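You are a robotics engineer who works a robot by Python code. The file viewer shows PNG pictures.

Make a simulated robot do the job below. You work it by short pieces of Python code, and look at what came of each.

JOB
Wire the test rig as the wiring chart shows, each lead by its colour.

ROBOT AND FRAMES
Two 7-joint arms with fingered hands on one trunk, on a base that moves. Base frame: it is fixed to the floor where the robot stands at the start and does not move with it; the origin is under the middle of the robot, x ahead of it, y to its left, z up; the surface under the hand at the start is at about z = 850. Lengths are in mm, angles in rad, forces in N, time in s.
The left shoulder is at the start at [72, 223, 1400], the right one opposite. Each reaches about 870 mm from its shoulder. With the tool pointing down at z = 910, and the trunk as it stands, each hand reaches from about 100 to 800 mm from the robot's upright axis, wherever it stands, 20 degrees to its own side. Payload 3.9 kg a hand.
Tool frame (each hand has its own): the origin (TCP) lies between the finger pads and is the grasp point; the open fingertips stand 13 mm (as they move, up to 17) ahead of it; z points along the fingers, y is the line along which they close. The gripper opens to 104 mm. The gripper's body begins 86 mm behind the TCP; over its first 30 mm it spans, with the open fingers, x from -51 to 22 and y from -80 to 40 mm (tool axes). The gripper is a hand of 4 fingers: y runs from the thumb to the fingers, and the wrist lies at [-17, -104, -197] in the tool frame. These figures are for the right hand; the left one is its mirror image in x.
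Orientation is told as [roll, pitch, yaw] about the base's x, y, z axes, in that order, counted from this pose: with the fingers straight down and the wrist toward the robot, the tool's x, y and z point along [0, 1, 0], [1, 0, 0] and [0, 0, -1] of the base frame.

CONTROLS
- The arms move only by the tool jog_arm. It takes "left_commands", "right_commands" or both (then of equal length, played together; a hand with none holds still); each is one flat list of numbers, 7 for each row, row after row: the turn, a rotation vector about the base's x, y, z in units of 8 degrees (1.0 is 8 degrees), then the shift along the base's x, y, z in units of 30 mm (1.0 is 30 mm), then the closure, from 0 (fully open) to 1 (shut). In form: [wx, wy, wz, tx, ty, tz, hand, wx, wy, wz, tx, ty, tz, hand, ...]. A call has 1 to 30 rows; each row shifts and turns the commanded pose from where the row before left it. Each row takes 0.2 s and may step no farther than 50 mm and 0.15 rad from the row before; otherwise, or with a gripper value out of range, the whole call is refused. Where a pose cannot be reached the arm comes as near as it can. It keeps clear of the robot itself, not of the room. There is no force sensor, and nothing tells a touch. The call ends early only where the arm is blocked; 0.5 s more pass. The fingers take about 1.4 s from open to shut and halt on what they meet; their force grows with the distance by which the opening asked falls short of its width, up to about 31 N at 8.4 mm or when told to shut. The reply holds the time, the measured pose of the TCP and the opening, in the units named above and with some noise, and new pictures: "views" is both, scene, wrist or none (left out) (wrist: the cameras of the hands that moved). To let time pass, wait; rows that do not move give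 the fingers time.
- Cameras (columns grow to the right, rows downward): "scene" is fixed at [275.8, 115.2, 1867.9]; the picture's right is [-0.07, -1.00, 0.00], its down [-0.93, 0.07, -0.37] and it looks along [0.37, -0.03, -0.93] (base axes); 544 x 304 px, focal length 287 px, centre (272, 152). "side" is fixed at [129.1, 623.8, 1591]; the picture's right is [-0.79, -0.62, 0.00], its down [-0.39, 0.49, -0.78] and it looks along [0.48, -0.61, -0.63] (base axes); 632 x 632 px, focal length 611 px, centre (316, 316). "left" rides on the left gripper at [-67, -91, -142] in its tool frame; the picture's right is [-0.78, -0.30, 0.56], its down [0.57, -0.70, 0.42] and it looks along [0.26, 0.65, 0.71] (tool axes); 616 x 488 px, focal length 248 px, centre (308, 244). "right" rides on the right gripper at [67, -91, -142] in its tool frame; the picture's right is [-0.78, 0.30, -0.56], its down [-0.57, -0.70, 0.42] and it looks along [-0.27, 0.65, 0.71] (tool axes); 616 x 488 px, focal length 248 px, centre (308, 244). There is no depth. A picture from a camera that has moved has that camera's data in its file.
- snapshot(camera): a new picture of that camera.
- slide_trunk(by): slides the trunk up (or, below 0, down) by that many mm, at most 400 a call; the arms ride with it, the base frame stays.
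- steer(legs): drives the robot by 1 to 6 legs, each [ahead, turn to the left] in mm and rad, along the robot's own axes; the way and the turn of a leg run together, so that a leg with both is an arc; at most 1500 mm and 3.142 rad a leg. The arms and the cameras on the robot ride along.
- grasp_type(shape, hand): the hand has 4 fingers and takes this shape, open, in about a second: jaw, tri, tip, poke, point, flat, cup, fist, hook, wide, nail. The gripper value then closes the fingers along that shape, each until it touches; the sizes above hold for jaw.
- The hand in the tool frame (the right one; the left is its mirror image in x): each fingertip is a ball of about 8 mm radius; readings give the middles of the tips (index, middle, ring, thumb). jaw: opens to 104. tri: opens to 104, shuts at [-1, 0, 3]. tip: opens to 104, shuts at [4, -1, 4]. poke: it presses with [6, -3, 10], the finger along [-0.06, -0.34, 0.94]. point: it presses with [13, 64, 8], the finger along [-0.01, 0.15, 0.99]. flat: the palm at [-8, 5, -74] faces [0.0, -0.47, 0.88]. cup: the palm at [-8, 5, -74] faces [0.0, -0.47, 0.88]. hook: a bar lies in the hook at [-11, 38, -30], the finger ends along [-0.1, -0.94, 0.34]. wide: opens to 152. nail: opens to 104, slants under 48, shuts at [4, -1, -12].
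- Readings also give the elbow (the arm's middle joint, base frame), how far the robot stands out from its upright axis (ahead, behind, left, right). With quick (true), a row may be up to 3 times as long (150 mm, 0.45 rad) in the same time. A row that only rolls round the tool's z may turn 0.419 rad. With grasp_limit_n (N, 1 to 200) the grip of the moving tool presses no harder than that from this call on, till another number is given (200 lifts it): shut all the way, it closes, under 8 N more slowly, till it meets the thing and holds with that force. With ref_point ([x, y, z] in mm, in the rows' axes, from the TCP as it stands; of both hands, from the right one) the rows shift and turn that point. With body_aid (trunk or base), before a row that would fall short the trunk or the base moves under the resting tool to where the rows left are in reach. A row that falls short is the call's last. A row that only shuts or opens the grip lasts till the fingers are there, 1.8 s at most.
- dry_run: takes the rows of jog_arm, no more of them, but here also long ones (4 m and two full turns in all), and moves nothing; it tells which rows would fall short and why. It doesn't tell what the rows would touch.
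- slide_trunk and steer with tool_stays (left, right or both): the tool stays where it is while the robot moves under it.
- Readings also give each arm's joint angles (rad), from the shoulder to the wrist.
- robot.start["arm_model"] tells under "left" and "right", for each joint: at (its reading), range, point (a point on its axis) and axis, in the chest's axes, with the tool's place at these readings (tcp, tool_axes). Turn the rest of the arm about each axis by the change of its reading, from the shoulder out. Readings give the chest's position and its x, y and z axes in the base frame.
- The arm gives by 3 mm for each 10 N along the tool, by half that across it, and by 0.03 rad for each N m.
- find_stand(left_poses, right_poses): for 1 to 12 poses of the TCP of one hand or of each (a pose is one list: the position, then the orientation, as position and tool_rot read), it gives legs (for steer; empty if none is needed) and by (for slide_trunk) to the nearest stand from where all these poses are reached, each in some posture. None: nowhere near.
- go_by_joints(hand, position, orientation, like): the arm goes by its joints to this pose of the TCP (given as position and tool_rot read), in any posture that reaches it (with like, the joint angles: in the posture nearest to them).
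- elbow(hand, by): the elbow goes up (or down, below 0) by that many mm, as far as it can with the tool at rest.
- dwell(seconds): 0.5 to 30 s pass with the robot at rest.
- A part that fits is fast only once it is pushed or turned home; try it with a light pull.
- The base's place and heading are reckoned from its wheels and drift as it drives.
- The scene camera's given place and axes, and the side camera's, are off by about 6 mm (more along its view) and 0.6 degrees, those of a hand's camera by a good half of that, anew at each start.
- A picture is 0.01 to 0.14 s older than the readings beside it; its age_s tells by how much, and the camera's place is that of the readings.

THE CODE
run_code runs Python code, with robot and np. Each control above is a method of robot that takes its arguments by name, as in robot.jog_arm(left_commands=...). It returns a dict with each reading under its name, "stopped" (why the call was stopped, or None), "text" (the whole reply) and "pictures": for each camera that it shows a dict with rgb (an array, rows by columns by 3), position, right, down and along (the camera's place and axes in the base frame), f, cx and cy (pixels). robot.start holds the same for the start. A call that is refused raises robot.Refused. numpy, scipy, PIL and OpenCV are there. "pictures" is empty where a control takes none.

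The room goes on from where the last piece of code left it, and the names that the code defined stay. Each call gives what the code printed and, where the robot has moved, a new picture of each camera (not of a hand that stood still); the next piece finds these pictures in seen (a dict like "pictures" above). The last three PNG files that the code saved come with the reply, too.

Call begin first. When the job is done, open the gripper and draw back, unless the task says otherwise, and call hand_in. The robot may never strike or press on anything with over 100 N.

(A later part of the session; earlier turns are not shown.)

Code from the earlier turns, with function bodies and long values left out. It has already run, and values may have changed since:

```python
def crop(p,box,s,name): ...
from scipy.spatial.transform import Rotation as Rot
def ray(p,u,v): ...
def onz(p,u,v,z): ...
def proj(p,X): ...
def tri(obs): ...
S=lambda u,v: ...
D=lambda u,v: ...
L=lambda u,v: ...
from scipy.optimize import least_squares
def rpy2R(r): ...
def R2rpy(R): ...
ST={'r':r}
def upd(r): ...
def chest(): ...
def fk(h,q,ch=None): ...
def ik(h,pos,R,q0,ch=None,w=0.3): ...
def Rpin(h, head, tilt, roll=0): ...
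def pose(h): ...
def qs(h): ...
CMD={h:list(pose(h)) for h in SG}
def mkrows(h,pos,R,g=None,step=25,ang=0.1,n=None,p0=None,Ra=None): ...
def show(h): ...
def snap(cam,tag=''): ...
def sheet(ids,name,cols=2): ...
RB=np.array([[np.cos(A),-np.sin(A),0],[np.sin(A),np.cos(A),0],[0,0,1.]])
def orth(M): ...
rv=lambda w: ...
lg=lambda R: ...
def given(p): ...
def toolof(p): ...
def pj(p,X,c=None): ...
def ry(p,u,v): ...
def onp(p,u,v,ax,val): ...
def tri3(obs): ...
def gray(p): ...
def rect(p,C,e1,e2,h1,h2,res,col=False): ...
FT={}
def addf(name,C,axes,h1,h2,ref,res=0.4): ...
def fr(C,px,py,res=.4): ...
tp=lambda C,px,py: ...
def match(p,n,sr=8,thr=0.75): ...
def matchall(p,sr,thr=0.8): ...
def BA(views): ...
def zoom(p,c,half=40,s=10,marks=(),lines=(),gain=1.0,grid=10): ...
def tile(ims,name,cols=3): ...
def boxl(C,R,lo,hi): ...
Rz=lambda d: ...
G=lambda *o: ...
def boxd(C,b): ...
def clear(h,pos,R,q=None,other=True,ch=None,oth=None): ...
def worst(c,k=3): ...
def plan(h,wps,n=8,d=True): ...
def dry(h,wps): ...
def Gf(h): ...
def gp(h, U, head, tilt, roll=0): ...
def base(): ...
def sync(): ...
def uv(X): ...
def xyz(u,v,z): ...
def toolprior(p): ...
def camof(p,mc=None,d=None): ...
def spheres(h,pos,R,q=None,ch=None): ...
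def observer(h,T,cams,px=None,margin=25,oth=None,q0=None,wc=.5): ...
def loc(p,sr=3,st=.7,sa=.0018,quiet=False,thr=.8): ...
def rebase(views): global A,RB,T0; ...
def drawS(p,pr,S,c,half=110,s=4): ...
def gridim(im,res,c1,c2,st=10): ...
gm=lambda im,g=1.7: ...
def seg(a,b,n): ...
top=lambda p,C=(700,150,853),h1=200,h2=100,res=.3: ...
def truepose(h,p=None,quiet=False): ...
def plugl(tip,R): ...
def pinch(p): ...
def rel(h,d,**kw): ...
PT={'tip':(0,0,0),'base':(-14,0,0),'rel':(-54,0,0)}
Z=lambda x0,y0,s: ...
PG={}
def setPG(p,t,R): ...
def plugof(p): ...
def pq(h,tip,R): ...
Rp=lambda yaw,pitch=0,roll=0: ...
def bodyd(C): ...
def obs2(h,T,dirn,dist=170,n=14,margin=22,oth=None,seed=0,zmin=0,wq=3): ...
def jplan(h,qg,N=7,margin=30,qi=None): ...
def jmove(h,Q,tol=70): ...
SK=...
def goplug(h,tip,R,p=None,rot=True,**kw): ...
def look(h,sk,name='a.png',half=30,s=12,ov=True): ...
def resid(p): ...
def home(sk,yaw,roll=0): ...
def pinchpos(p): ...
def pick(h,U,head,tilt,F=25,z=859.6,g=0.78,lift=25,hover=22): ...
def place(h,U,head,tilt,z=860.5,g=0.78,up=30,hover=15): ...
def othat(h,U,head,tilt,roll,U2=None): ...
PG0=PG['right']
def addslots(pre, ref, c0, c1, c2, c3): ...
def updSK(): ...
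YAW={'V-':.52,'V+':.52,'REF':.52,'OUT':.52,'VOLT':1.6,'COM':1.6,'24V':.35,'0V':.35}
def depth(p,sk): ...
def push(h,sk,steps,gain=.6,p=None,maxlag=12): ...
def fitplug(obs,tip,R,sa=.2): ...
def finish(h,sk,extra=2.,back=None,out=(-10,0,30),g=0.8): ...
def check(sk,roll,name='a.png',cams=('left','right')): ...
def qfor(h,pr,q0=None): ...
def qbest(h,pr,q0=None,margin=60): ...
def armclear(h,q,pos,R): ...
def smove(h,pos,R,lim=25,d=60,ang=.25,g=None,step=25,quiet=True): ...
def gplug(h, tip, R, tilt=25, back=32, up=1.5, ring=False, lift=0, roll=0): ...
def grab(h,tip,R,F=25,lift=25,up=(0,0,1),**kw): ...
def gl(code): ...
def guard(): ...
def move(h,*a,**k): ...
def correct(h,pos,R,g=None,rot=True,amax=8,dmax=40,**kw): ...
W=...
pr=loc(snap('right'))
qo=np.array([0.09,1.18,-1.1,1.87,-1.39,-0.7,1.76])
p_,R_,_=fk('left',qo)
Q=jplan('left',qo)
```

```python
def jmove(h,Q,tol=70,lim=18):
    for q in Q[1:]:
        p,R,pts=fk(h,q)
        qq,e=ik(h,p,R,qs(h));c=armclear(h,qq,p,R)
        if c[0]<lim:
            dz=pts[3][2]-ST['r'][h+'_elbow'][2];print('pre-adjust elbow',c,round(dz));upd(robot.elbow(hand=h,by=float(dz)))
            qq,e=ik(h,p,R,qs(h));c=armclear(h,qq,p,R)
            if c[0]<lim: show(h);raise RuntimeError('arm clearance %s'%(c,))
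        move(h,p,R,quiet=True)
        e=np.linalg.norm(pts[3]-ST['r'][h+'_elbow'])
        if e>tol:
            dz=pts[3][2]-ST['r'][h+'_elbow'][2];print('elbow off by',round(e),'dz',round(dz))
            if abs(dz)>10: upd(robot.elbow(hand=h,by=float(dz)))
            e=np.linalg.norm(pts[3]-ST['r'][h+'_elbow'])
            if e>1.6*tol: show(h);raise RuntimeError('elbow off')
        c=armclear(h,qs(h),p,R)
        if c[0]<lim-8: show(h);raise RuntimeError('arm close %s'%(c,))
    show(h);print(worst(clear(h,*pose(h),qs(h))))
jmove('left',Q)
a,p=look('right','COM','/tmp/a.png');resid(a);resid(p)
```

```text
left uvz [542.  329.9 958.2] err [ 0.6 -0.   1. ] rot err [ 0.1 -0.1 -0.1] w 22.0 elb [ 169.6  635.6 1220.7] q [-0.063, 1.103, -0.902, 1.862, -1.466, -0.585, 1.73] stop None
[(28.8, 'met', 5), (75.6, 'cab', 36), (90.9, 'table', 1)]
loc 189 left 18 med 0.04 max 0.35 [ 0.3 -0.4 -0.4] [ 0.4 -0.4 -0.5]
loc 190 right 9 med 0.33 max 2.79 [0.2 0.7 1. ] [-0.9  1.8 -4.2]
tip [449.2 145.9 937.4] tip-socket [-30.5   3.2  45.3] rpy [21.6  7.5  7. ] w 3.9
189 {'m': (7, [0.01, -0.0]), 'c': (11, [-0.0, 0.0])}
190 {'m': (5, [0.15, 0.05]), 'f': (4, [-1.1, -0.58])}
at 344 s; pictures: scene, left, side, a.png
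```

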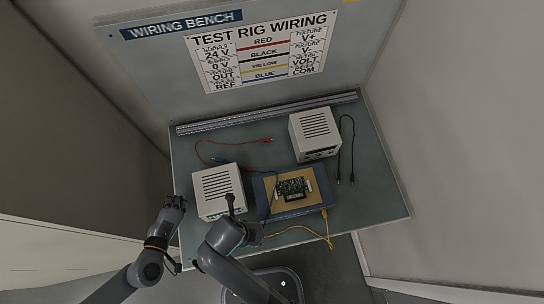

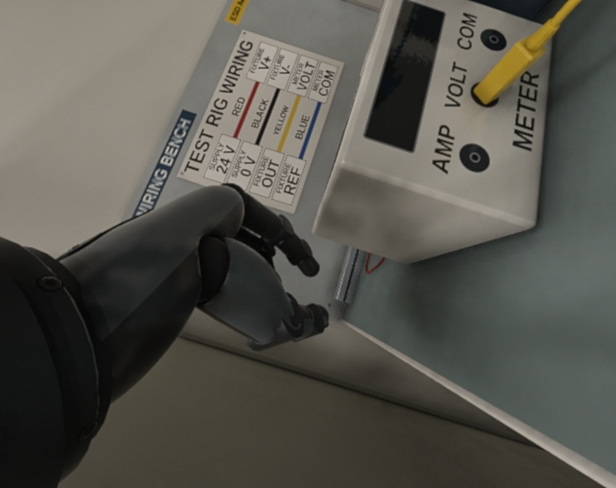

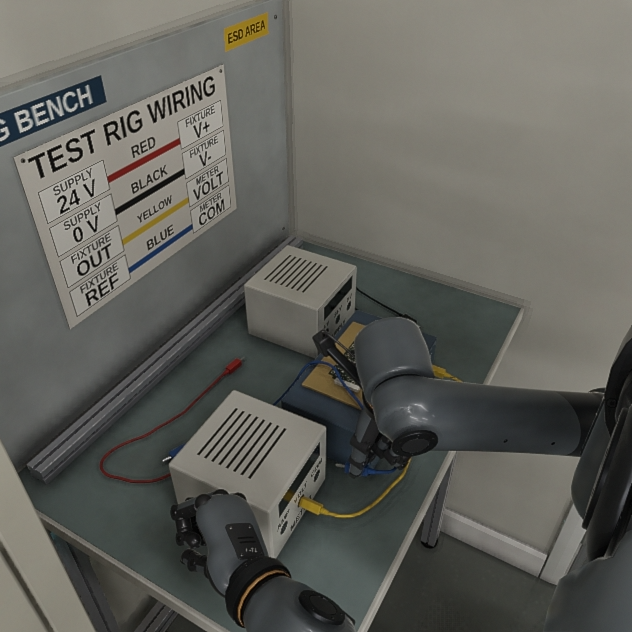

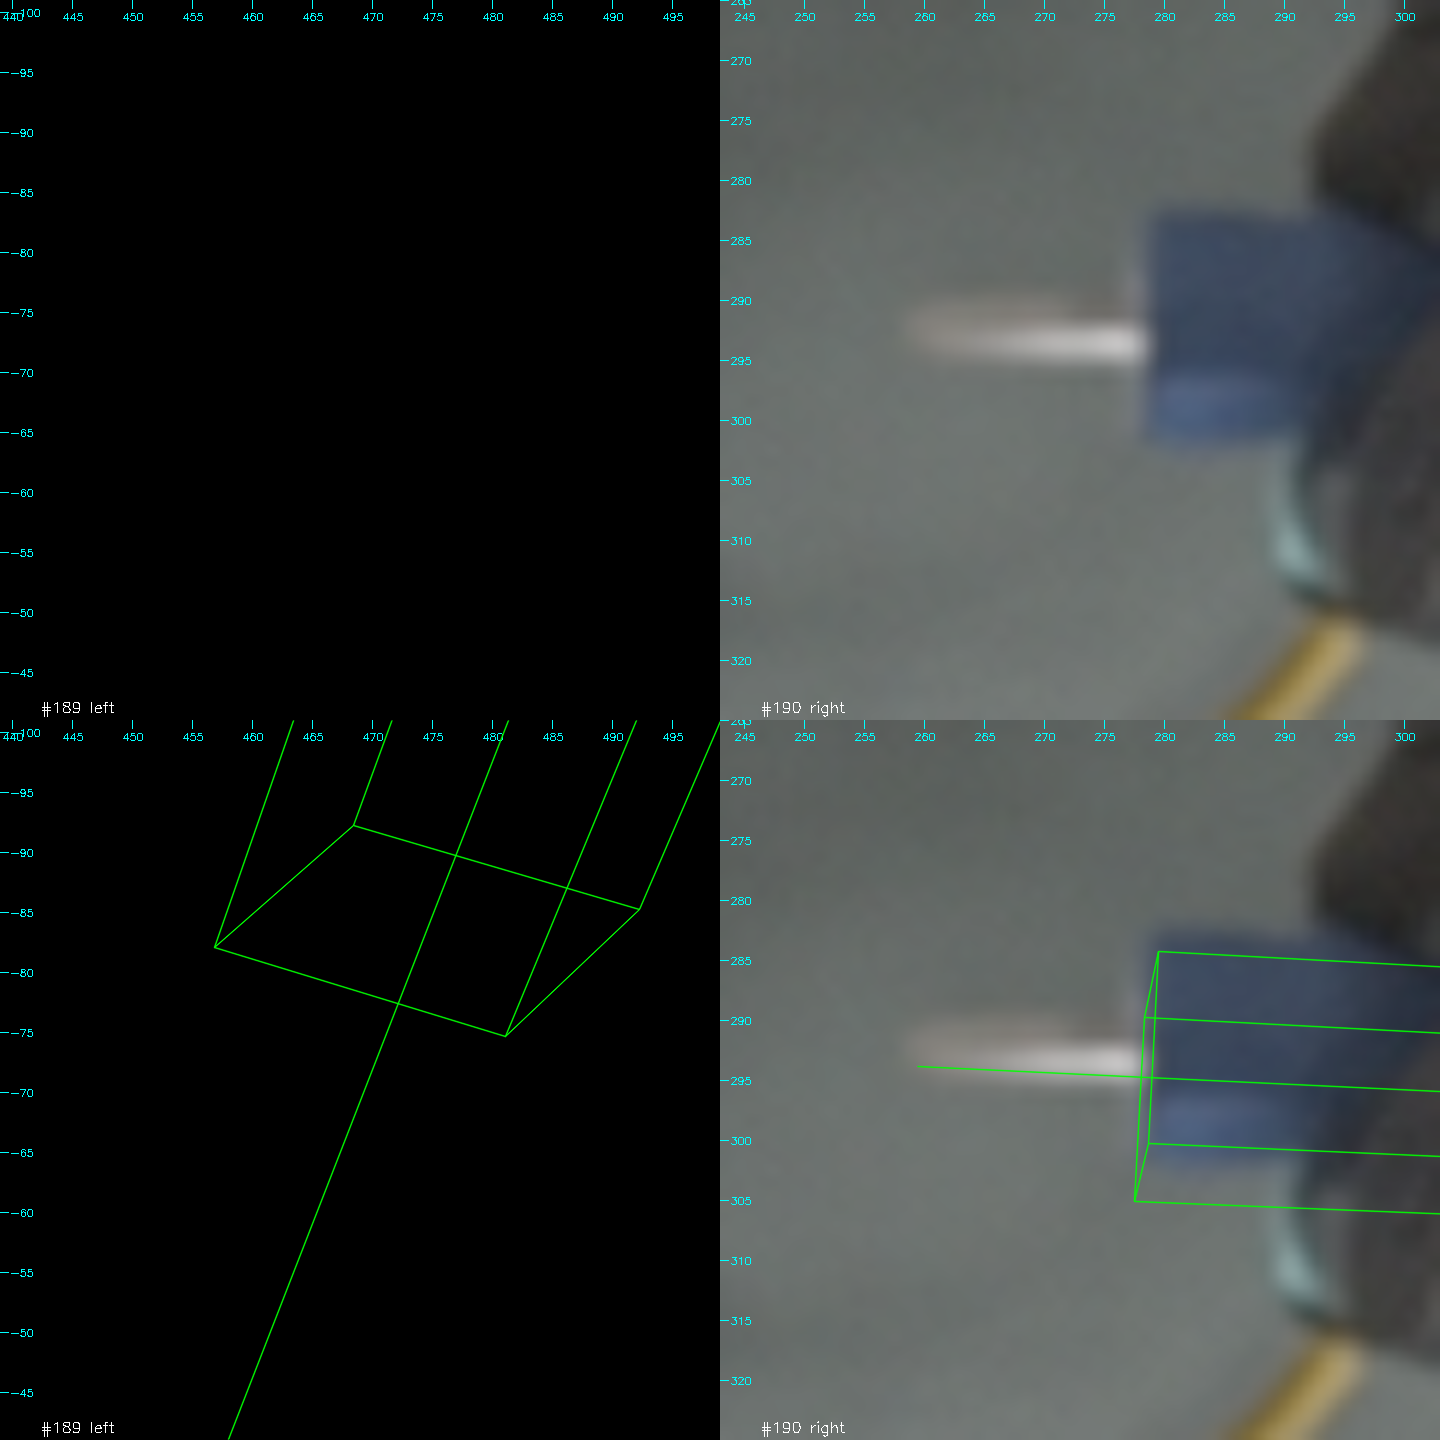

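```python
print({k:sum(1 for n in FT if n[0]==k and FT[n].get('ok')) for k in set(n[0] for n in FT)})
FOK=[n for n in FT if n[0]=='f' and FT[n].get('ok')]
for n in FOK: FT[n]['ok']=False
print(FT[FOK[0]].keys())
for roll in (20,28,35):
    p_,R_=pq('right',SK['COM']+[14,0,0],Rp(1.6,0,roll));q,e=ik('right',p_,R_,qs('right'))
    print(roll,np.round(q,2).tolist(),round(e,1),worst(clear('right',p_,R_,q)))
p_,R_=pq('right',SK['COM']+[0,0,0],Rp(1.6,0,30));q,e=ik('right',p_,R_,qs('right'));C1,r1=spheres('right',p_,R_,q);C2,r2=spheres('right',*CMD['right'],qs('right'))
oth=(np.vstack([C1,C2]),np.r_[r1,r2])
O=obs2('left',SK['COM']+[-8,0,0],(-.55,1,.45),oth=oth,margin=24,dist=200)
```

```text
{'f': 24, 'c': 11, 's': 21, 'm': 23}
dict_keys(['X', 'ax', 'h', 'res', 'T', 'ref', 'px', 'ok'])
20 [-0.1, -0.06, -0.85, 1.7, -0.38, -1.74, 2.75] 0.0 [(-4.0, 'fix', 8), (7.6, 'met', 1), (28.2, 'pcb', 10)]
28 [-0.16, -0.05, -0.79, 1.78, -0.3, -1.67, 2.69] 0.0 [(-11.5, 'fix', 9), (7.6, 'met', 1), (20.3, 'pcb', 10)]
35 [-0.2, -0.05, -0.73, 1.84, -0.21, -1.61, 2.63] 0.0 [(-18.5, 'fix', 9), (7.6, 'met', 1), (14.7, 'pcb', 10)]
0 cost 1 cam [380. 305. 967.] px [502.  90.] tcp [ 547.  244. 1005.] toolz [ 0.9 -0.1 -0.4] q [0.01, 1.0, -0.86, 1.86, -1.95, -0.48, 1.76] [(24.0, 'met', 12), (68.3, 'arm', 10), (92.7, 'table', 38)]
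1 cost 6 cam [361. 315. 976.] px [508.  84.] tcp [521. 321. 891.] toolz [ 0.4 -0.1 -0.9] q [-0.05, 1.04, -0.94, 1.78, -1.13, -0.42, 1.89] [(23.9, 'met', 6), (24.0, 'table', 1), (66.4, 'cab', 36)]
2 cost 11 cam [374. 326. 944.] px [433. 104.] tcp [ 489.  215. 1031.] toolz [ 1.  -0.2  0.1] q [0.27, 1.1, -1.29, 1.86, -2.07, -0.82, 1.27] [(23.6, 'arm', 31), (48.1, 'met', 15), (70.4, 'table', 38)]
3 cost 19 cam [396. 318. 998.] px [396. 127.] tcp [ 532.  198. 1006.] toolz [ 0.9 -0.2 -0.3] q [-0.02, 0.91, -0.86, 1.95, -1.24, -0.1, 0.42] [(23.9, 'arm', 10), (23.9, 'met', 0), (102.6, 'fix', 6)]
at 344 s; pictures: none, as the robot has not moved
```

```python
def plugd(h,pos,R,sk):
    C,r=spheres(h,pos,R);Pp=SK[sk]+np.outer(np.linspace(0,-50,11),Rz(YAW[sk])[:,0]);d=np.linalg.norm(C[:,None]-Pp[None],axis=2).min(1)-r-7
    return round(float(d.min()),1),int(d.argmin())
for pitch in (0,):
  for roll in (-5,0,5,10,15):
    p_,R_=pq('right',SK['COM']+[14,0,0],Rp(1.6,pitch,roll));q,e=ik('right',p_,R_,qs('right'))
    print(roll,np.round(q,2).tolist(),round(e,1),worst(clear('right',p_,R_,q)),plugd('right',p_,R_,'VOLT'))
p_,R_=pq('right',SK['COM']+[0,0,0],Rp(1.6,0,6));q,e=ik('right',p_,R_,qs('right'));C1,r1=spheres('right',p_,R_,q);C2,r2=spheres('right',*CMD['right'],qs('right'))
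oth=(np.vstack([C1,C2]),np.r_[r1,r2])
O=obs2('left',SK['COM']+[-10,0,0],(-.55,1,.45),oth=oth,margin=24,dist=200)
```

```text
-5 [0.08, -0.15, -1.01, 1.35, -0.55, -1.97, 2.9] 0.0 [(7.6, 'met', 1), (15.5, 'fix', 6), (23.9, 'arm', 37)] (14.2, 12)
0 [0.05, -0.13, -0.98, 1.43, -0.53, -1.93, 2.87] 0.0 [(7.6, 'met', 1), (12.6, 'fix', 6), (38.0, 'table', 0)] (16.1, 11)
5 [0.01, -0.11, -0.95, 1.51, -0.5, -1.88, 2.85] 0.0 [(7.6, 'met', 1), (9.0, 'fix', 7), (36.6, 'table', 0)] (17.9, 11)
10 [-0.03, -0.09, -0.92, 1.58, -0.47, -1.84, 2.82] 0.0 [(4.7, 'fix', 8), (7.6, 'met', 1), (35.1, 'table', 0)] (19.5, 1)
15 [-0.07, -0.07, -0.89, 1.65, -0.43, -1.79, 2.79] 0.0 [(-0.3, 'fix', 8), (7.6, 'met', 1), (33.7, 'table', 0)] (20.4, 1)
0 cost 5 cam [371. 321. 964.] px [506.  85.] tcp [ 540.  267. 1002.] toolz [ 0.9 -0.1 -0.4] q [-0.11, 1.0, -0.73, 1.87, -2.12, -0.47, 1.97] [(24.0, 'arm', 34), (24.1, 'met', 1), (90.2, 'table', 38)]
1 cost 6 cam [358. 316. 973.] px [509.  84.] tcp [520. 320. 891.] toolz [ 0.4 -0.1 -0.9] q [-0.05, 1.04, -0.94, 1.77, -1.2, -0.42, 1.96] [(23.9, 'met', 6), (24.0, 'table', 1), (67.6, 'cab', 36)]
2 cost 38 cam [ 369.  314. 1034.] px [507. 220.] tcp [474. 304. 886.] toolz [ 0.1 -0.5 -0.9] q [-0.23, 0.99, -0.82, 1.92, -0.49, -0.32, 1.85] [(24.0, 'table', 1), (24.2, 'met', 0), (33.0, 'arm', 38)]
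3 cost 47 cam [356. 347. 992.] px [403. 238.] tcp [366. 177. 929.] toolz [ 0.5 -0.9  0.1] q [0.22, 1.09, -1.43, 1.88, -1.95, -0.28, -0.49] [(23.7, 'arm', 1), (23.8, 'table', 10), (97.1, 'met', 0)]
at 344 s; pictures: none, as the robot has not moved
```

```python
Q=jplan('left',O[1][2],N=2,margin=22);jmove('left',Q)
W=[pq('right',SK['COM']+[-24,3,35],Rp(3,3,3)),pq('right',SK['COM']+[-18,0,0],Rp(1.6,0,3))]
plan('right',W,d=False)
smove('right',*W[0],step=10);smove('right',*W[1],step=10,quiet=False)
a,p=look('right','COM','/tmp/a.png')
```

```text
[536. 328. 934.] elb [ 172.  631. 1216.] [(22.7, 'met', 6), (66.1, 'table', 1)]
  [529. 325. 911.] elb [ 172.  628. 1211.] [(22.7, 'met', 6), (43.7, 'table', 1)]
  [520. 320. 891.] elb [ 172.  624. 1205.] [(23.6, 'met', 6), (24.0, 'table', 1)]
every row is in reach
left uvz [517.7 318.1 888.3] err [-0.4 -2.5 -0.4] rot err [-0.1  0.1  0.2] w 22.0 elb [ 168.5  620.  1198.6] q [-0.068, 1.023, -0.922, 1.773, -1.196, -0.417, 1.936] stop None
[(21.3, 'table', 1), (21.8, 'met', 6), (70.6, 'cab', 36)]
right q [-0.13, -0.18, -0.96, 1.63, -0.68, -1.99, 2.69] e 0.0 elb [ 100.5   19.  1090.5] min clear [(20.0, 'fix', 5), (45.4, 'met', 1), (50.0, 'pcb', 7)]
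right q [-0.14, -0.15, -0.96, 1.54, -0.68, -1.87, 2.8] e 0.0 elb [  98.5   13.  1089. ] min clear [(14.3, 'fix', 6), (37.2, 'table', 0), (39.6, 'met', 1)]
right uvz [427.2 141.  901.8] err [0.7 0.8 3.2] rot err [4.  1.5 0.7] w 3.9 elb [ 120.3  -23.5 1085.2] q [-0.033, -0.024, -1.03, 1.646, -0.442, -1.93, 2.883] stop None
[(12.5, 'fix', 6), (38.9, 'met', 1), (39.2, 'table', 0)]
loc 191 left 13 med 0.04 max 0.25 [0.8 0.4 0.2] [-0.   0.  -0.2]
loc 192 right 4 med 0.09 max 0.14 [ 0.5 -0.   0.1] [2.2 0.3 0. ]
tip [462.3 143.6 895.4] tip-socket [-17.4   0.9   3.4] rpy [7.3 0.7 2.3] w 3.9
at 350 s; pictures: scene, right, left, side, a.png
```

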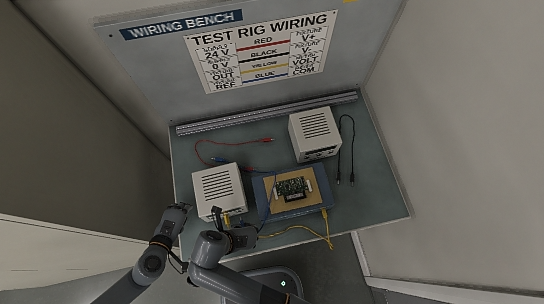

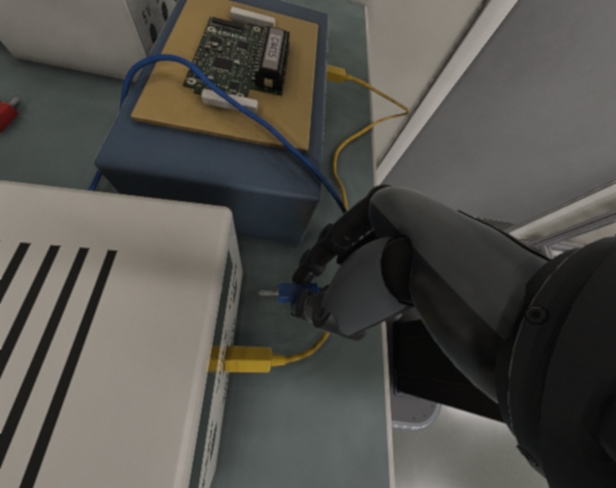

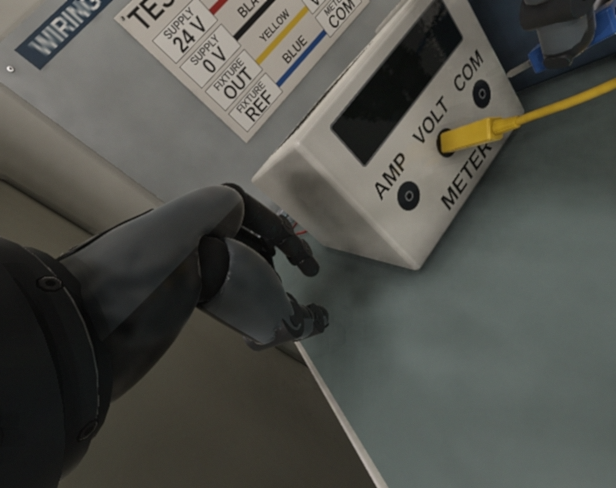

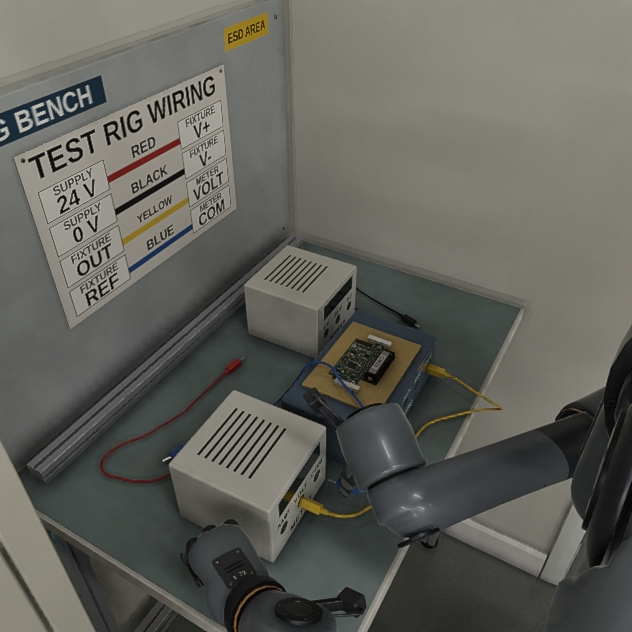

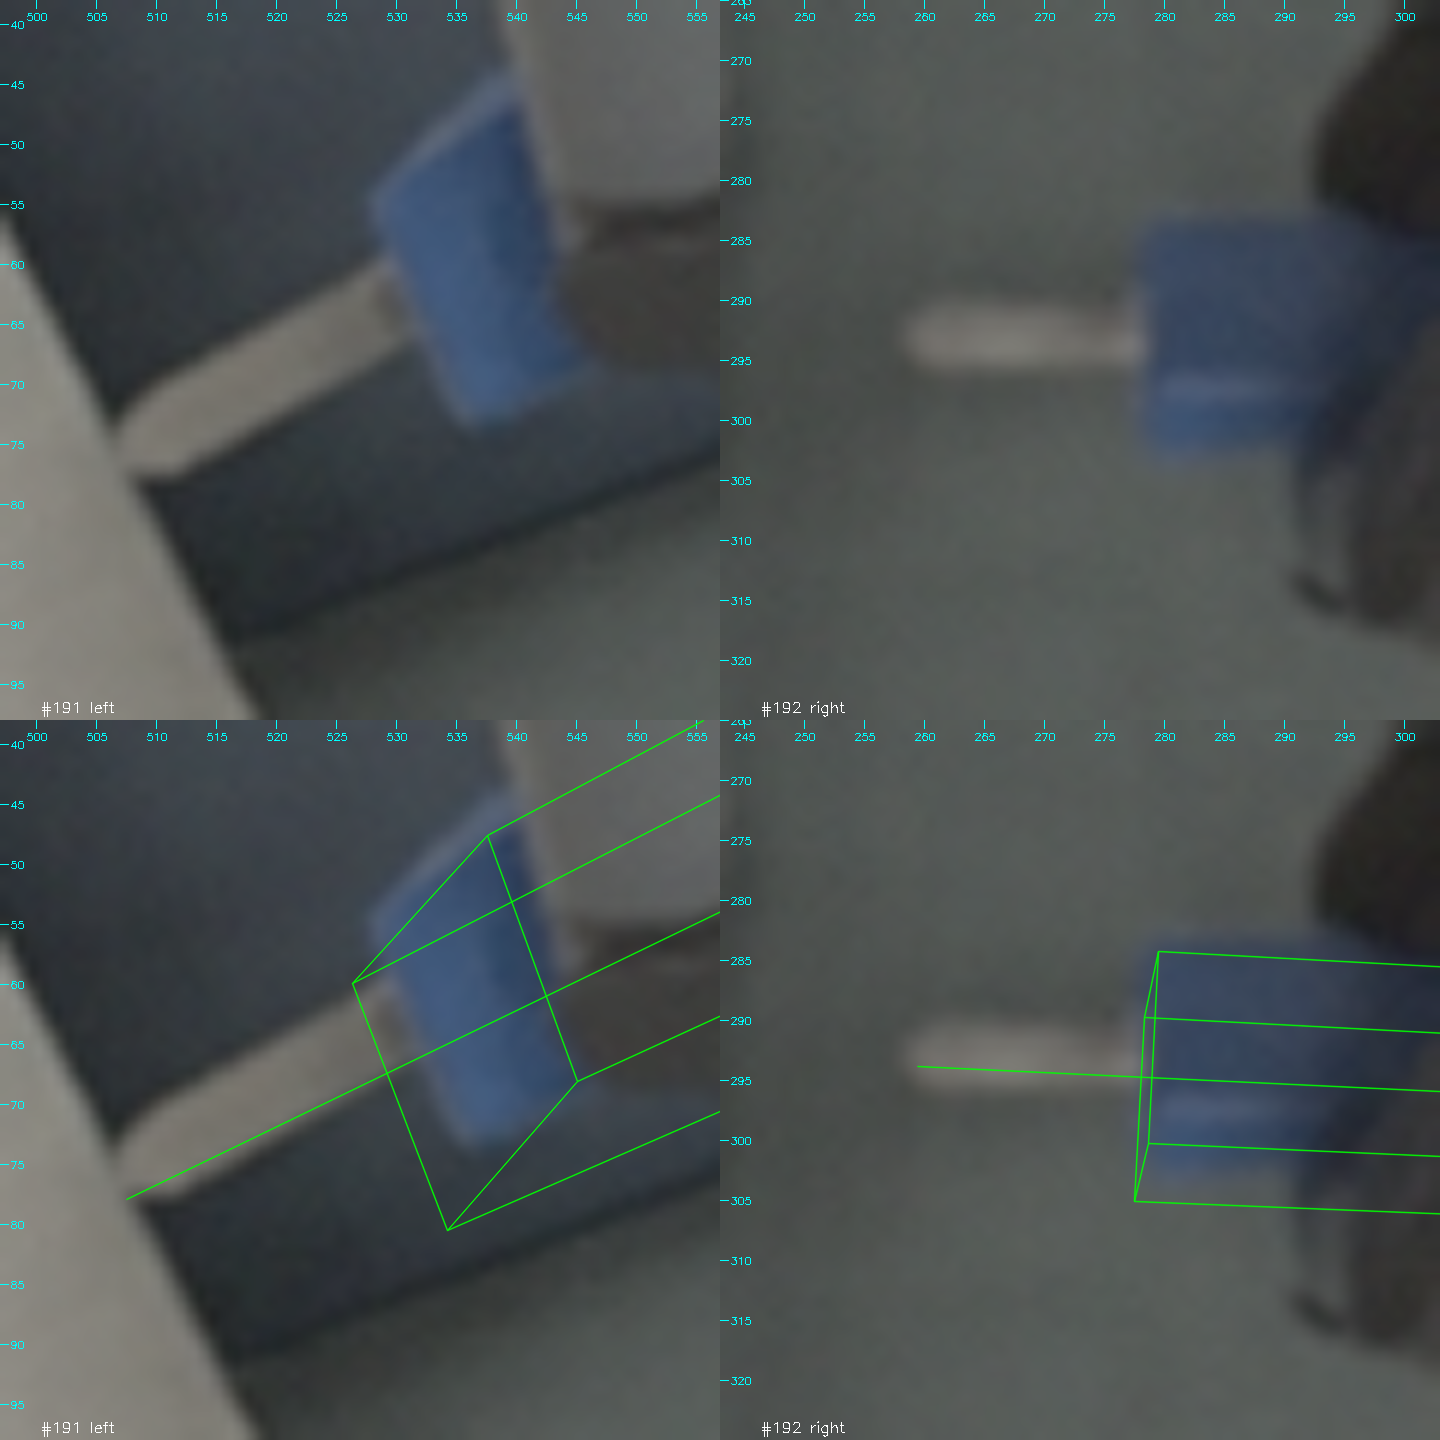

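```python
t,R=plugof(p)
t,R=fitplug([(a,'tip',506.4,75.9),(a,'axis',529,63.2),(a,'axis',518,69.4),(p,'tip',258.6,293),(p,'base',278.7,293),(a,'frt',528,54.5),(a,'frb',536,73.6)],t,R)
setPG(p,t,R);print(PG['right'][0],Rot.from_matrix(PG['right'][1]).as_euler('xyz',degrees=True))
roll=Rot.from_matrix(R).as_euler('xyz',degrees=True)[0]
sync()
goplug('right',SK['COM']+[-8,0,0],Rp(1.6,0,roll));show('right')
goplug('right',SK['COM']+[-5,0,0],Rp(1.6,0,roll));show('right')
print(worst(clear('right',*pose('right'),qs('right'))))
a,p=look('right','COM','/tmp/a.png')
```

```text
plug tip [462.5 145.4 898.4] roll,pitch(down+),yaw [35.4 -9.9 22.5] res [[-7.6, 0.1], [-1.7], [0.4], [0.6, 6.3], [-4.2, -5.9], [10.8, -2.8], [3.1, 0.2]]
[ 27.8 -14.3  17.9] [-143.4  -14.2  -43.2]
loc 193 right 4 med 0.09 max 0.14 [ 0.5 -0.   0.1] [2.3 0.3 0.1]
step [10.9 10.2 -0.5] [ -2.1   9.8 -20.8]
right uvz [430.9 143.8 901.5] err [-6.  -8.4  0.2] rot err [ 2.1 -5.8 13.6] w 3.9 elb [ 138.3   -1.6 1085.9] q [0.014, -0.11, -0.976, 1.555, -0.389, -2.014, 2.953] stop None
Traceback (most recent call last):
  File "code117", line 7, in <module>
    goplug('right',SK['COM']+[-8,0,0],Rp(1.6,0,roll));show('right')
    ~~~~~~^^^^^^^^^^^^^^^^^^^^^^^^^^^^^^^^^^^^^^^^^^^
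  File "code47", line 15, in goplug
    move(h,CMD[h][0]+d,rv(w)@CMD[h][1],quiet=True,step=6,**kw)
    ~~~~^^^^^^^^^^^^^^^^^^^^^^^^^^^^^^^^^^^^^^^^^^^^^^^^^^^^^^
  File "code103", line 12, in move
    def move(h,*a,**k): guard();return _mv(h,*a,**k)
                                       ~~~^^^^^^^^^^
  File "code98", line 14, in move
    show(h);CMD[h]=[pp,RR];raise RuntimeError('fell short: '+r['text'][:200]+' ... '+r['text'][-400:])
                           ^^^^^^^^^^^^^^^^^^^^^^^^^^^^^^^^^^^^^^^^^^^^^^^^^^^^^^^^^^^^^^^^^^^^^^^^^^^
RuntimeError: fell short: time: 350.8
left_position: [459.2, 394.0, 888.1]
left_tool_rot: [0.126, -0.429, -0.358]
left_grip_width: 22.0
left_shape: tip
left_fingertips: [[-8.0, 18.5, 5.3], [11.0, -3.8, -46.5], [30.5, -7.7, -54 ... row 3 (row 3: the arm would meet the robot's body; short by 3.0 mm and 0.087 rad)
right joints allow a turn about the tool's z of: [0.0, -6.283]
trunk travel left (down, up): [-825.0, 115.0]
robot x, y, heading: [29.5, 175.0, 0.078]
stands out: [478.0, 241.0, 535.0, 285.0]
chest position: [31.6, 176.5, 1372.1]
chest axes: [[0.997, 0.0779, -0.0001], [-0.0779, 0.997, 0.0003], [0.0001, -0.0003, 1.0]]
at 351 s; pictures: scene, right, side
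```

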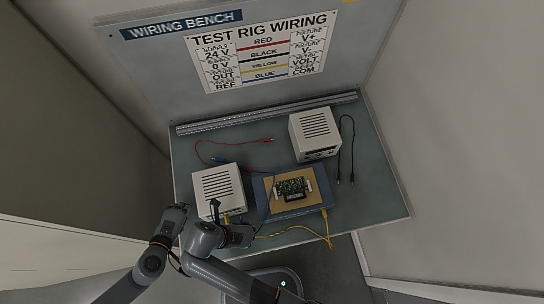

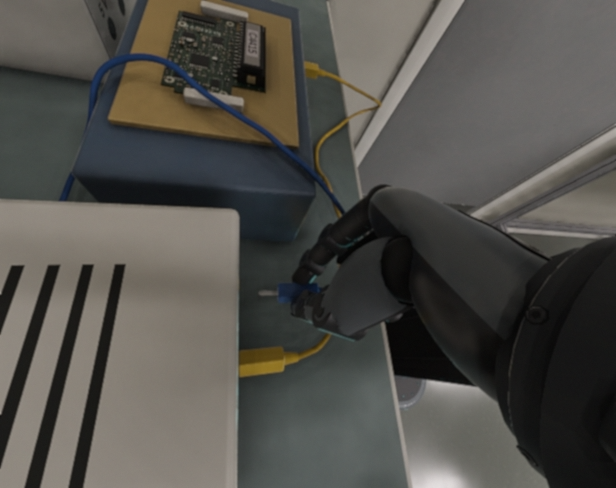

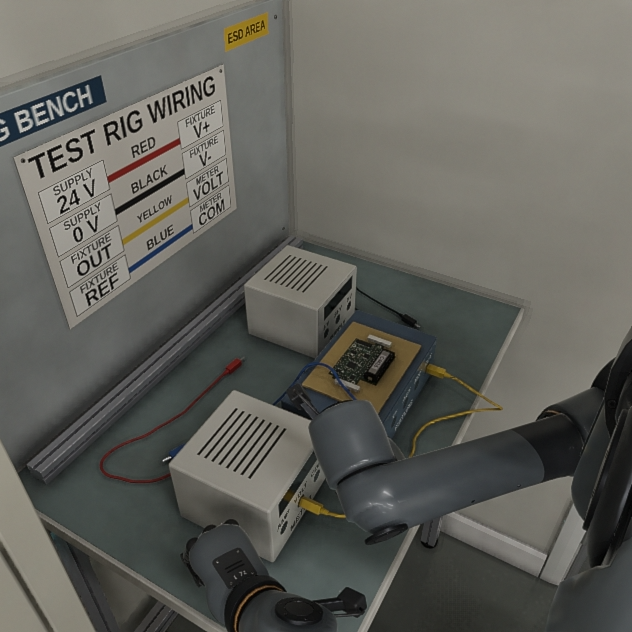

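```python
def fitplug(obs,tip,R,sa=.2,rmax=4.5):
    def one(p,k,u,v,t,Rr):
        if k in PT: return (pj(p,t+Rr@PT[k])-[u,v])/(.4 if k in('tip','base') else .9)
        a_,b_=(('tip','rel') if k=='axis' else ('f'+k,'r'+k));a_=pj(p,t+Rr@PT[a_]);b_=pj(p,t+Rr@PT[b_]);d=(b_-a_)/np.linalg.norm(b_-a_);e=np.array([u,v])-a_
        return np.array([d[0]*e[1]-d[1]*e[0]])/.5
    def f(x):
        Rr=R@rv(x[3:]);return np.r_[np.concatenate([one(*o,tip+x[:3],Rr) for o in obs]),x[:3]/20,x[3:]/sa]
    s=least_squares(f,np.zeros(6));x=s.x;t=tip+x[:3];Rr=R@rv(x[3:]);res=[one(*o,t,Rr).round(1).tolist() for o in obs]
    print('plug tip',t,'roll,pitch(down+),yaw',Rot.from_matrix(Rr).as_euler('xyz',degrees=True),'res',res)
    assert max(abs(z) for r_ in res for z in r_)<rmax,'bad fit'
    return t,Rr
def goplug(h,tip,R,p=None,rot=True,amax=10,**kw):
    pos,Rt=pq(h,tip,R);t,Rc,p=truepose(h,p);d=pos-t;w=lg(Rt@Rc.T)
    if not rot: w=w*0;d=RB@(np.array(tip)-plugof(p)[0])
    print('step',d@RB,np.degrees(w@RB));assert np.degrees(np.linalg.norm(w))<amax and np.linalg.norm(d)<45,'step too large'
    move(h,CMD[h][0]+d,rv(w)@CMD[h][1],quiet=True,step=6,**kw)
PG['right']=(PG0[0].copy(),PG0[1].copy());t,R=plugof(p)
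t,R=fitplug([(a,'tip',506.4,75.9),(a,'axis',529,63.2),(a,'axis',518,69.4),(p,'tip',258.6,293),(p,'base',278.7,293),(a,'flt',528,54.5),(a,'flb',536,73.6),(a,'frt',539,44.5)],t,R)
setPG(p,t,R);print(PG['right'][0],Rot.from_matrix(PG['right'][1]).as_euler('xyz',degrees=True))
roll=Rot.from_matrix(R).as_euler('xyz',degrees=True)[0];sync()
for dr in (0,3,-3):
    W=[pq('right',SK['COM']+[d_,0,0],Rp(1.6,0,roll+dr)) for d_ in (-8,0,22)]
    print('roll',roll+dr);plan('right',W)
```

```text
plug tip [462.4 143.3 896.9] roll,pitch(down+),yaw [12.   1.5  6.5] res [[0.3, -0.7], [-0.7], [-0.2], [1.9, 0.3], [-0.2, -1.0], [-0.2, -0.5], [-0.9, 0.9], [-1.9, 0.6]]
[ 28.  -11.9  19. ] [-173.8  -25.   -25.8]
roll 12.032774713869008
right q [-0.02, -0.07, -1.0, 1.57, -0.45, -1.91, 2.96] e 0.0 elb [ 126.3  -13.5 1085.2] min clear [(13.6, 'fix', 6), (28.8, 'met', 1), (34.0, 'table', 0)]
right q [-0.0, -0.08, -0.99, 1.56, -0.44, -1.91, 2.96] e 0.0 elb [ 132.5  -11.6 1085.8] min clear [(11.9, 'fix', 7), (20.8, 'met', 1), (34.0, 'table', 0)]
right q [0.06, -0.1, -0.95, 1.5, -0.42, -1.89, 2.94] e 0.0 elb [ 149.8   -6.6 1088.3] min clear [(-1.2, 'met', 1), (11.2, 'fix', 8), (34.0, 'table', 0)]
every row is in reach
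roll 15.032774713869008
right q [-0.04, -0.05, -0.99, 1.62, -0.42, -1.89, 2.95] e 0.0 elb [ 121.8  -18.9 1084.2] min clear [(12.2, 'fix', 7), (28.8, 'met', 1), (33.3, 'table', 0)]
right q [-0.02, -0.06, -0.98, 1.6, -0.41, -1.88, 2.95] e 0.0 elb [ 128.1  -17.1 1084.8] min clear [(9.6, 'fix', 8), (20.8, 'met', 1), (33.3, 'table', 0)]
right q [0.04, -0.08, -0.94, 1.55, -0.39, -1.87, 2.93] e 0.0 elb [ 145.4  -12.1 1086.9] min clear [(-1.2, 'met', 1), (8.4, 'fix', 8), (33.3, 'table', 0)]
every row is in reach
roll 9.032774713869008
right q [-0.01, -0.09, -1.01, 1.53, -0.48, -1.93, 2.97] e 0.0 elb [ 130.9   -7.9 1086.3] min clear [(14.9, 'fix', 6), (28.8, 'met', 1), (34.8, 'table', 0)]
right q [0.01, -0.1, -1.0, 1.51, -0.47, -1.93, 2.96] e 0.0 elb [ 137.    -6.1 1087.1] min clear [(13.9, 'fix', 7), (20.8, 'met', 1), (34.8, 'table', 0)]
right q [0.07, -0.12, -0.96, 1.45, -0.45, -1.91, 2.95] e 0.0 elb [ 154.1   -1.1 1089.9] min clear [(-1.2, 'met', 1), (13.6, 'fix', 7), (34.8, 'table', 0)]
every row is in reach
at 351 s; pictures: scene, side
```

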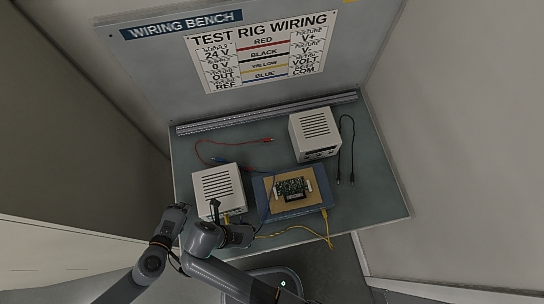

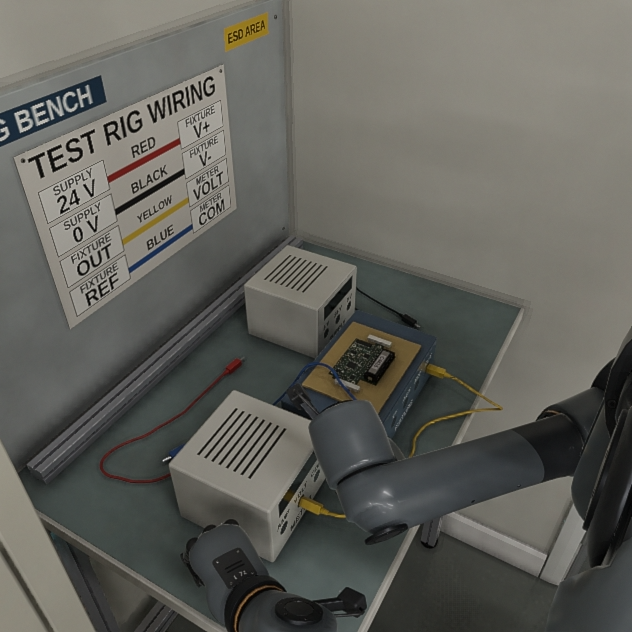

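```python
roll=15
goplug('right',SK['COM']+[-9,0,0],Rp(1.6,0,roll));show('right')
goplug('right',SK['COM']+[-5,0,0],Rp(1.6,0,roll));show('right')
a,p=look('right','COM','/tmp/a.png')
```

```text
loc 194 right 4 med 0.14 max 0.25 [-0.1 -0.4  0.7] [ 0.7 -0.5  1.2]
step [ 4.8 -0.9 -5.8] [ 3.8 -5.1  2.1]
right uvz [435.8 143.5 897.1] err [0.  0.6 1.4] rot err [-0.3 -0.   0.3] w 3.9 elb [ 126.9  -24.9 1081.8] q [-0.012, -0.026, -1.012, 1.632, -0.386, -1.902, 2.979] stop None
loc 195 right 3 med 0.12 max 0.14 [-0.   0.1  0. ] [-0.  -0.2 -0.4]
step [ 3.5 -0.6 -0.8] [ 0.2  0.1 -0.2]
right uvz [438.4 144.1 897.5] err [-1.1  1.7  2.6] rot err [ 0.1 -0.3  0. ] w 3.9 elb [ 129.4  -22.8 1082.3] q [-0.009, -0.03, -1.004, 1.625, -0.38, -1.895, 2.983] stop None
loc 196 left 12 med 0.04 max 0.24 [0.8 0.4 0.1] [ 0.4 -0.4 -0.1]
loc 197 right 3 med 0.11 max 0.13 [ 0.3 -1.1 -0.4] [ 0.5  0.7 -0.8]
tip [473.9 142.8 892.3] tip-socket [-5.8  0.1  0.2] rpy [15.3 -0.2  1.2] w 3.9
at 352 s; pictures: scene, right, side, a.png
```

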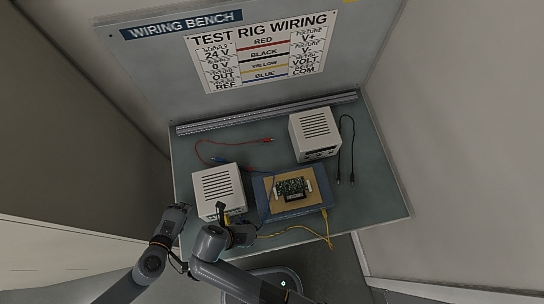

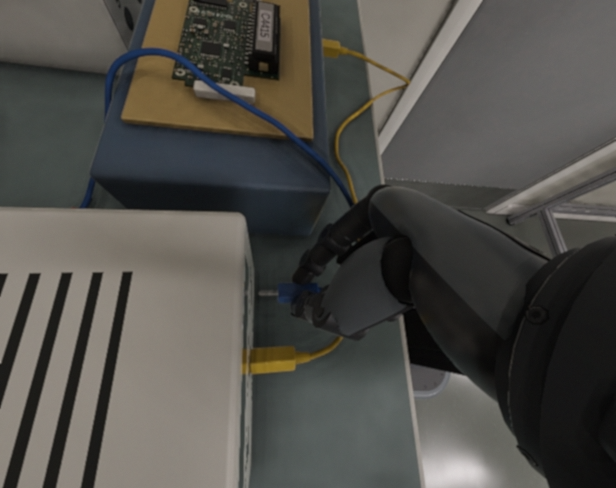

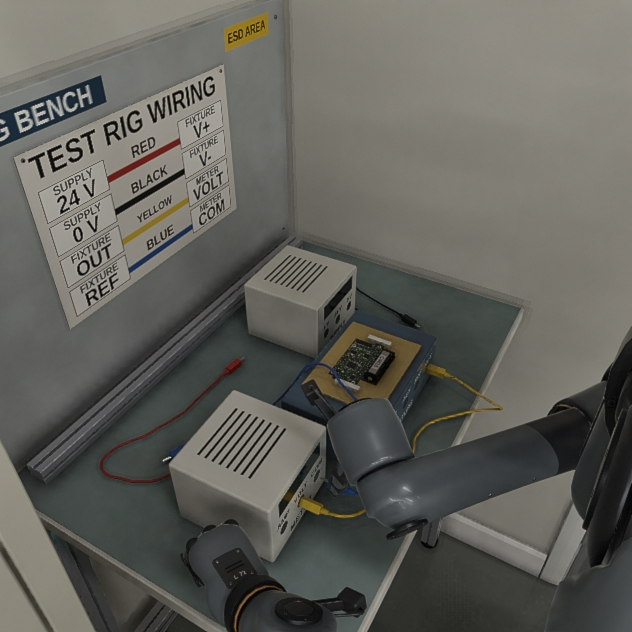

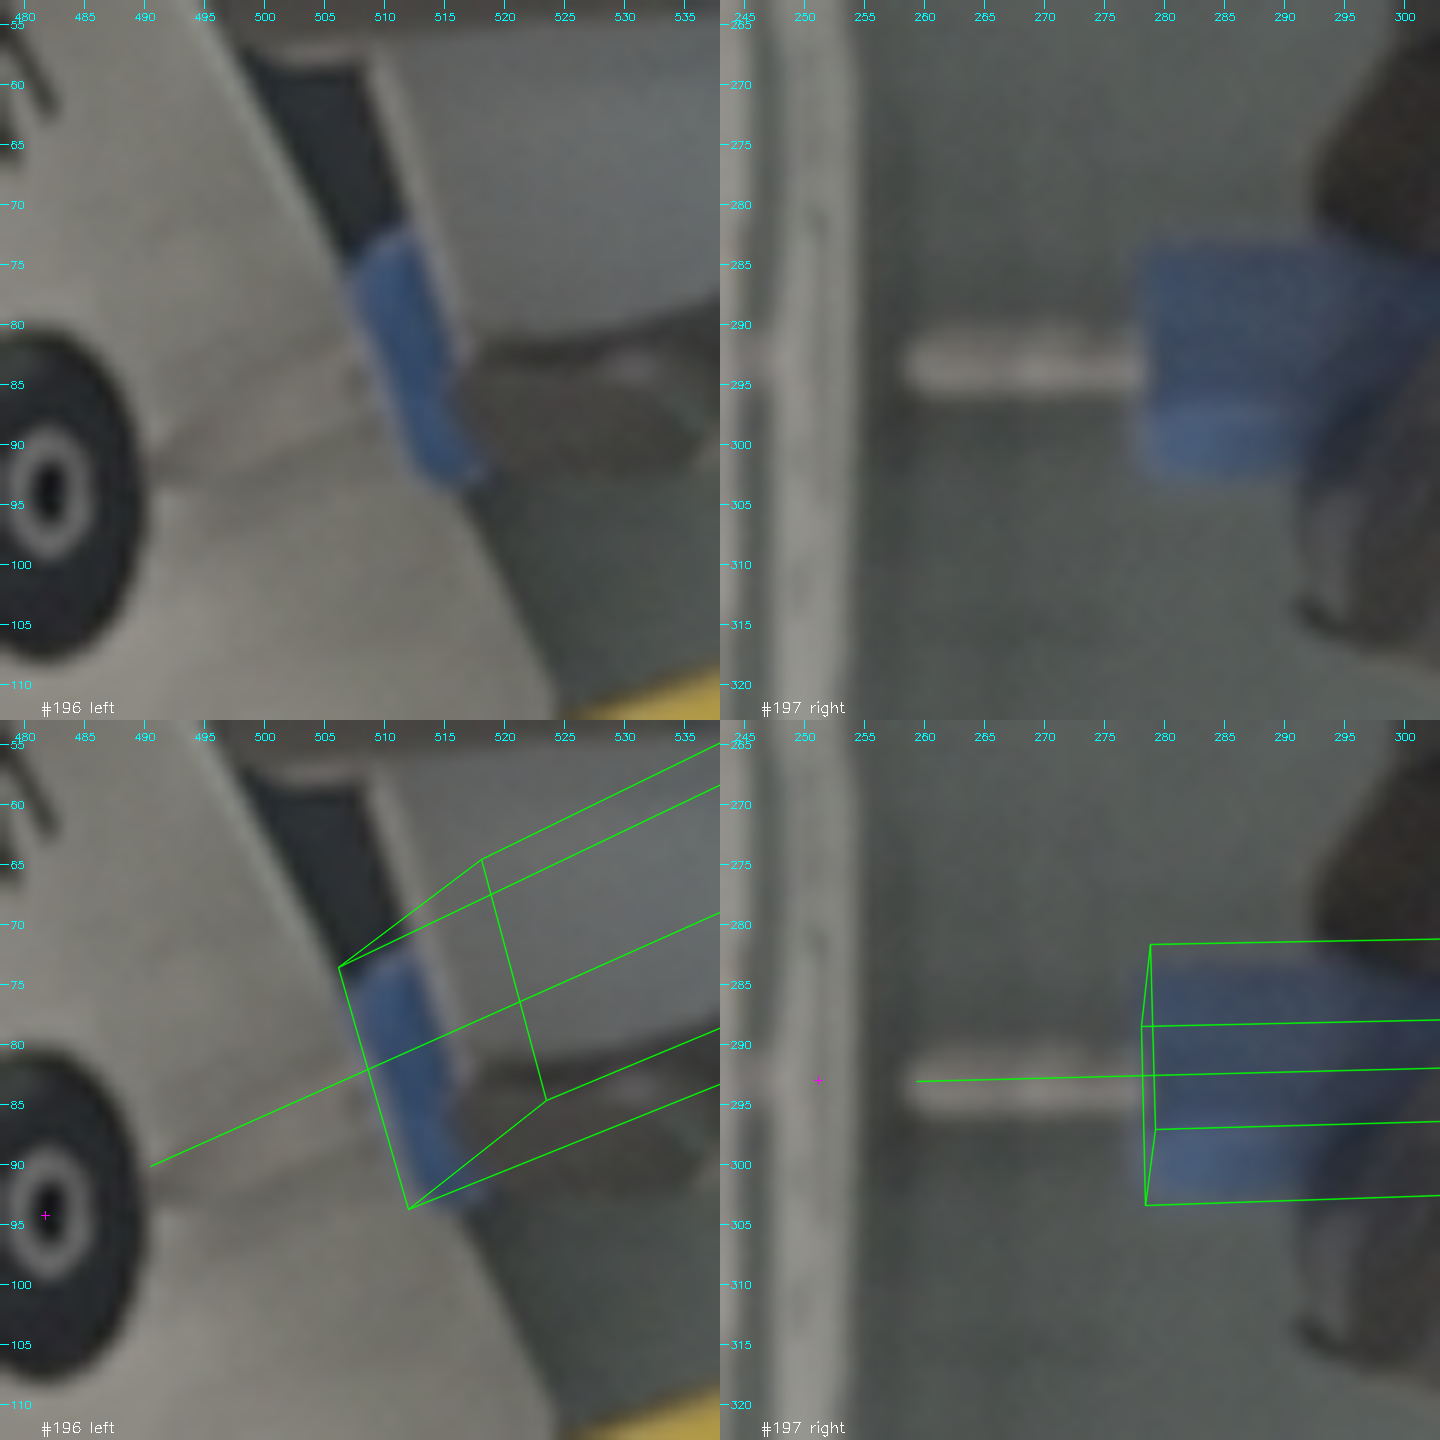

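```python
t,R=plugof(p)
t,R=fitplug([(a,'tip',490.6,91.5),(a,'axis',507,84.0),(p,'tip',258.7,293.4),(p,'base',278.6,293.6),(a,'flt',507.2,76),(a,'flb',512.8,93.4)],t,R,sa=.05)
setPG(p,t,R);roll=Rot.from_matrix(R).as_euler('xyz',degrees=True)[0]
goplug('right',SK['COM']+[-2.5,0,0],Rp(1.6,0,roll))
goplug('right',SK['COM']+[-1,0,0],Rp(1.6,0,roll),rot=False);show('right')
a,p=look('right','COM','/tmp/a.png',half=24,s=15)
```

```text
plug tip [474.1 143.  891.6] roll,pitch(down+),yaw [14.4  0.4  0.5] res [[-0.1, -0.1], [-0.3], [1.1, 0.4], [-0.5, -0.8], [-0.5, -0.7], [-0.3, 1.0]]
loc 198 right 3 med 0.11 max 0.13 [ 0.3 -1.1 -0.4] [ 0.5  0.7 -0.8]
step [ 3.2 -1.   0.3] [ 0.  -0.4  1.1]
loc 199 right 3 med 0.05 max 0.12 [-1.3 -0.1 -0.3] [ 0.  -0.6  0.1]
step [1.  0.4 0.1] [0. 0. 0.]
right uvz [443.4 142.  897.6] err [-0.   0.4  2.3] rot err [-0.  -0.4 -0.1] w 3.9 elb [ 133.5  -27.7 1086.3] q [0.0, -0.023, -1.004, 1.627, -0.382, -1.885, 2.971] stop None
loc 200 left 11 med 0.07 max 0.27 [0.9 0.4 0.1] [ 0.7 -0.6  0.2]
loc 201 right 3 med 0.07 max 0.09 [-0.  -0.6 -0.2] [ 0.3  0.3 -0.5]
tip [478.7 142.4 892.6] tip-socket [-1.  -0.3  0.6] rpy [14.2 -0.1  1.6] w 3.9
at 353 s; pictures: scene, right, side, a.png
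```

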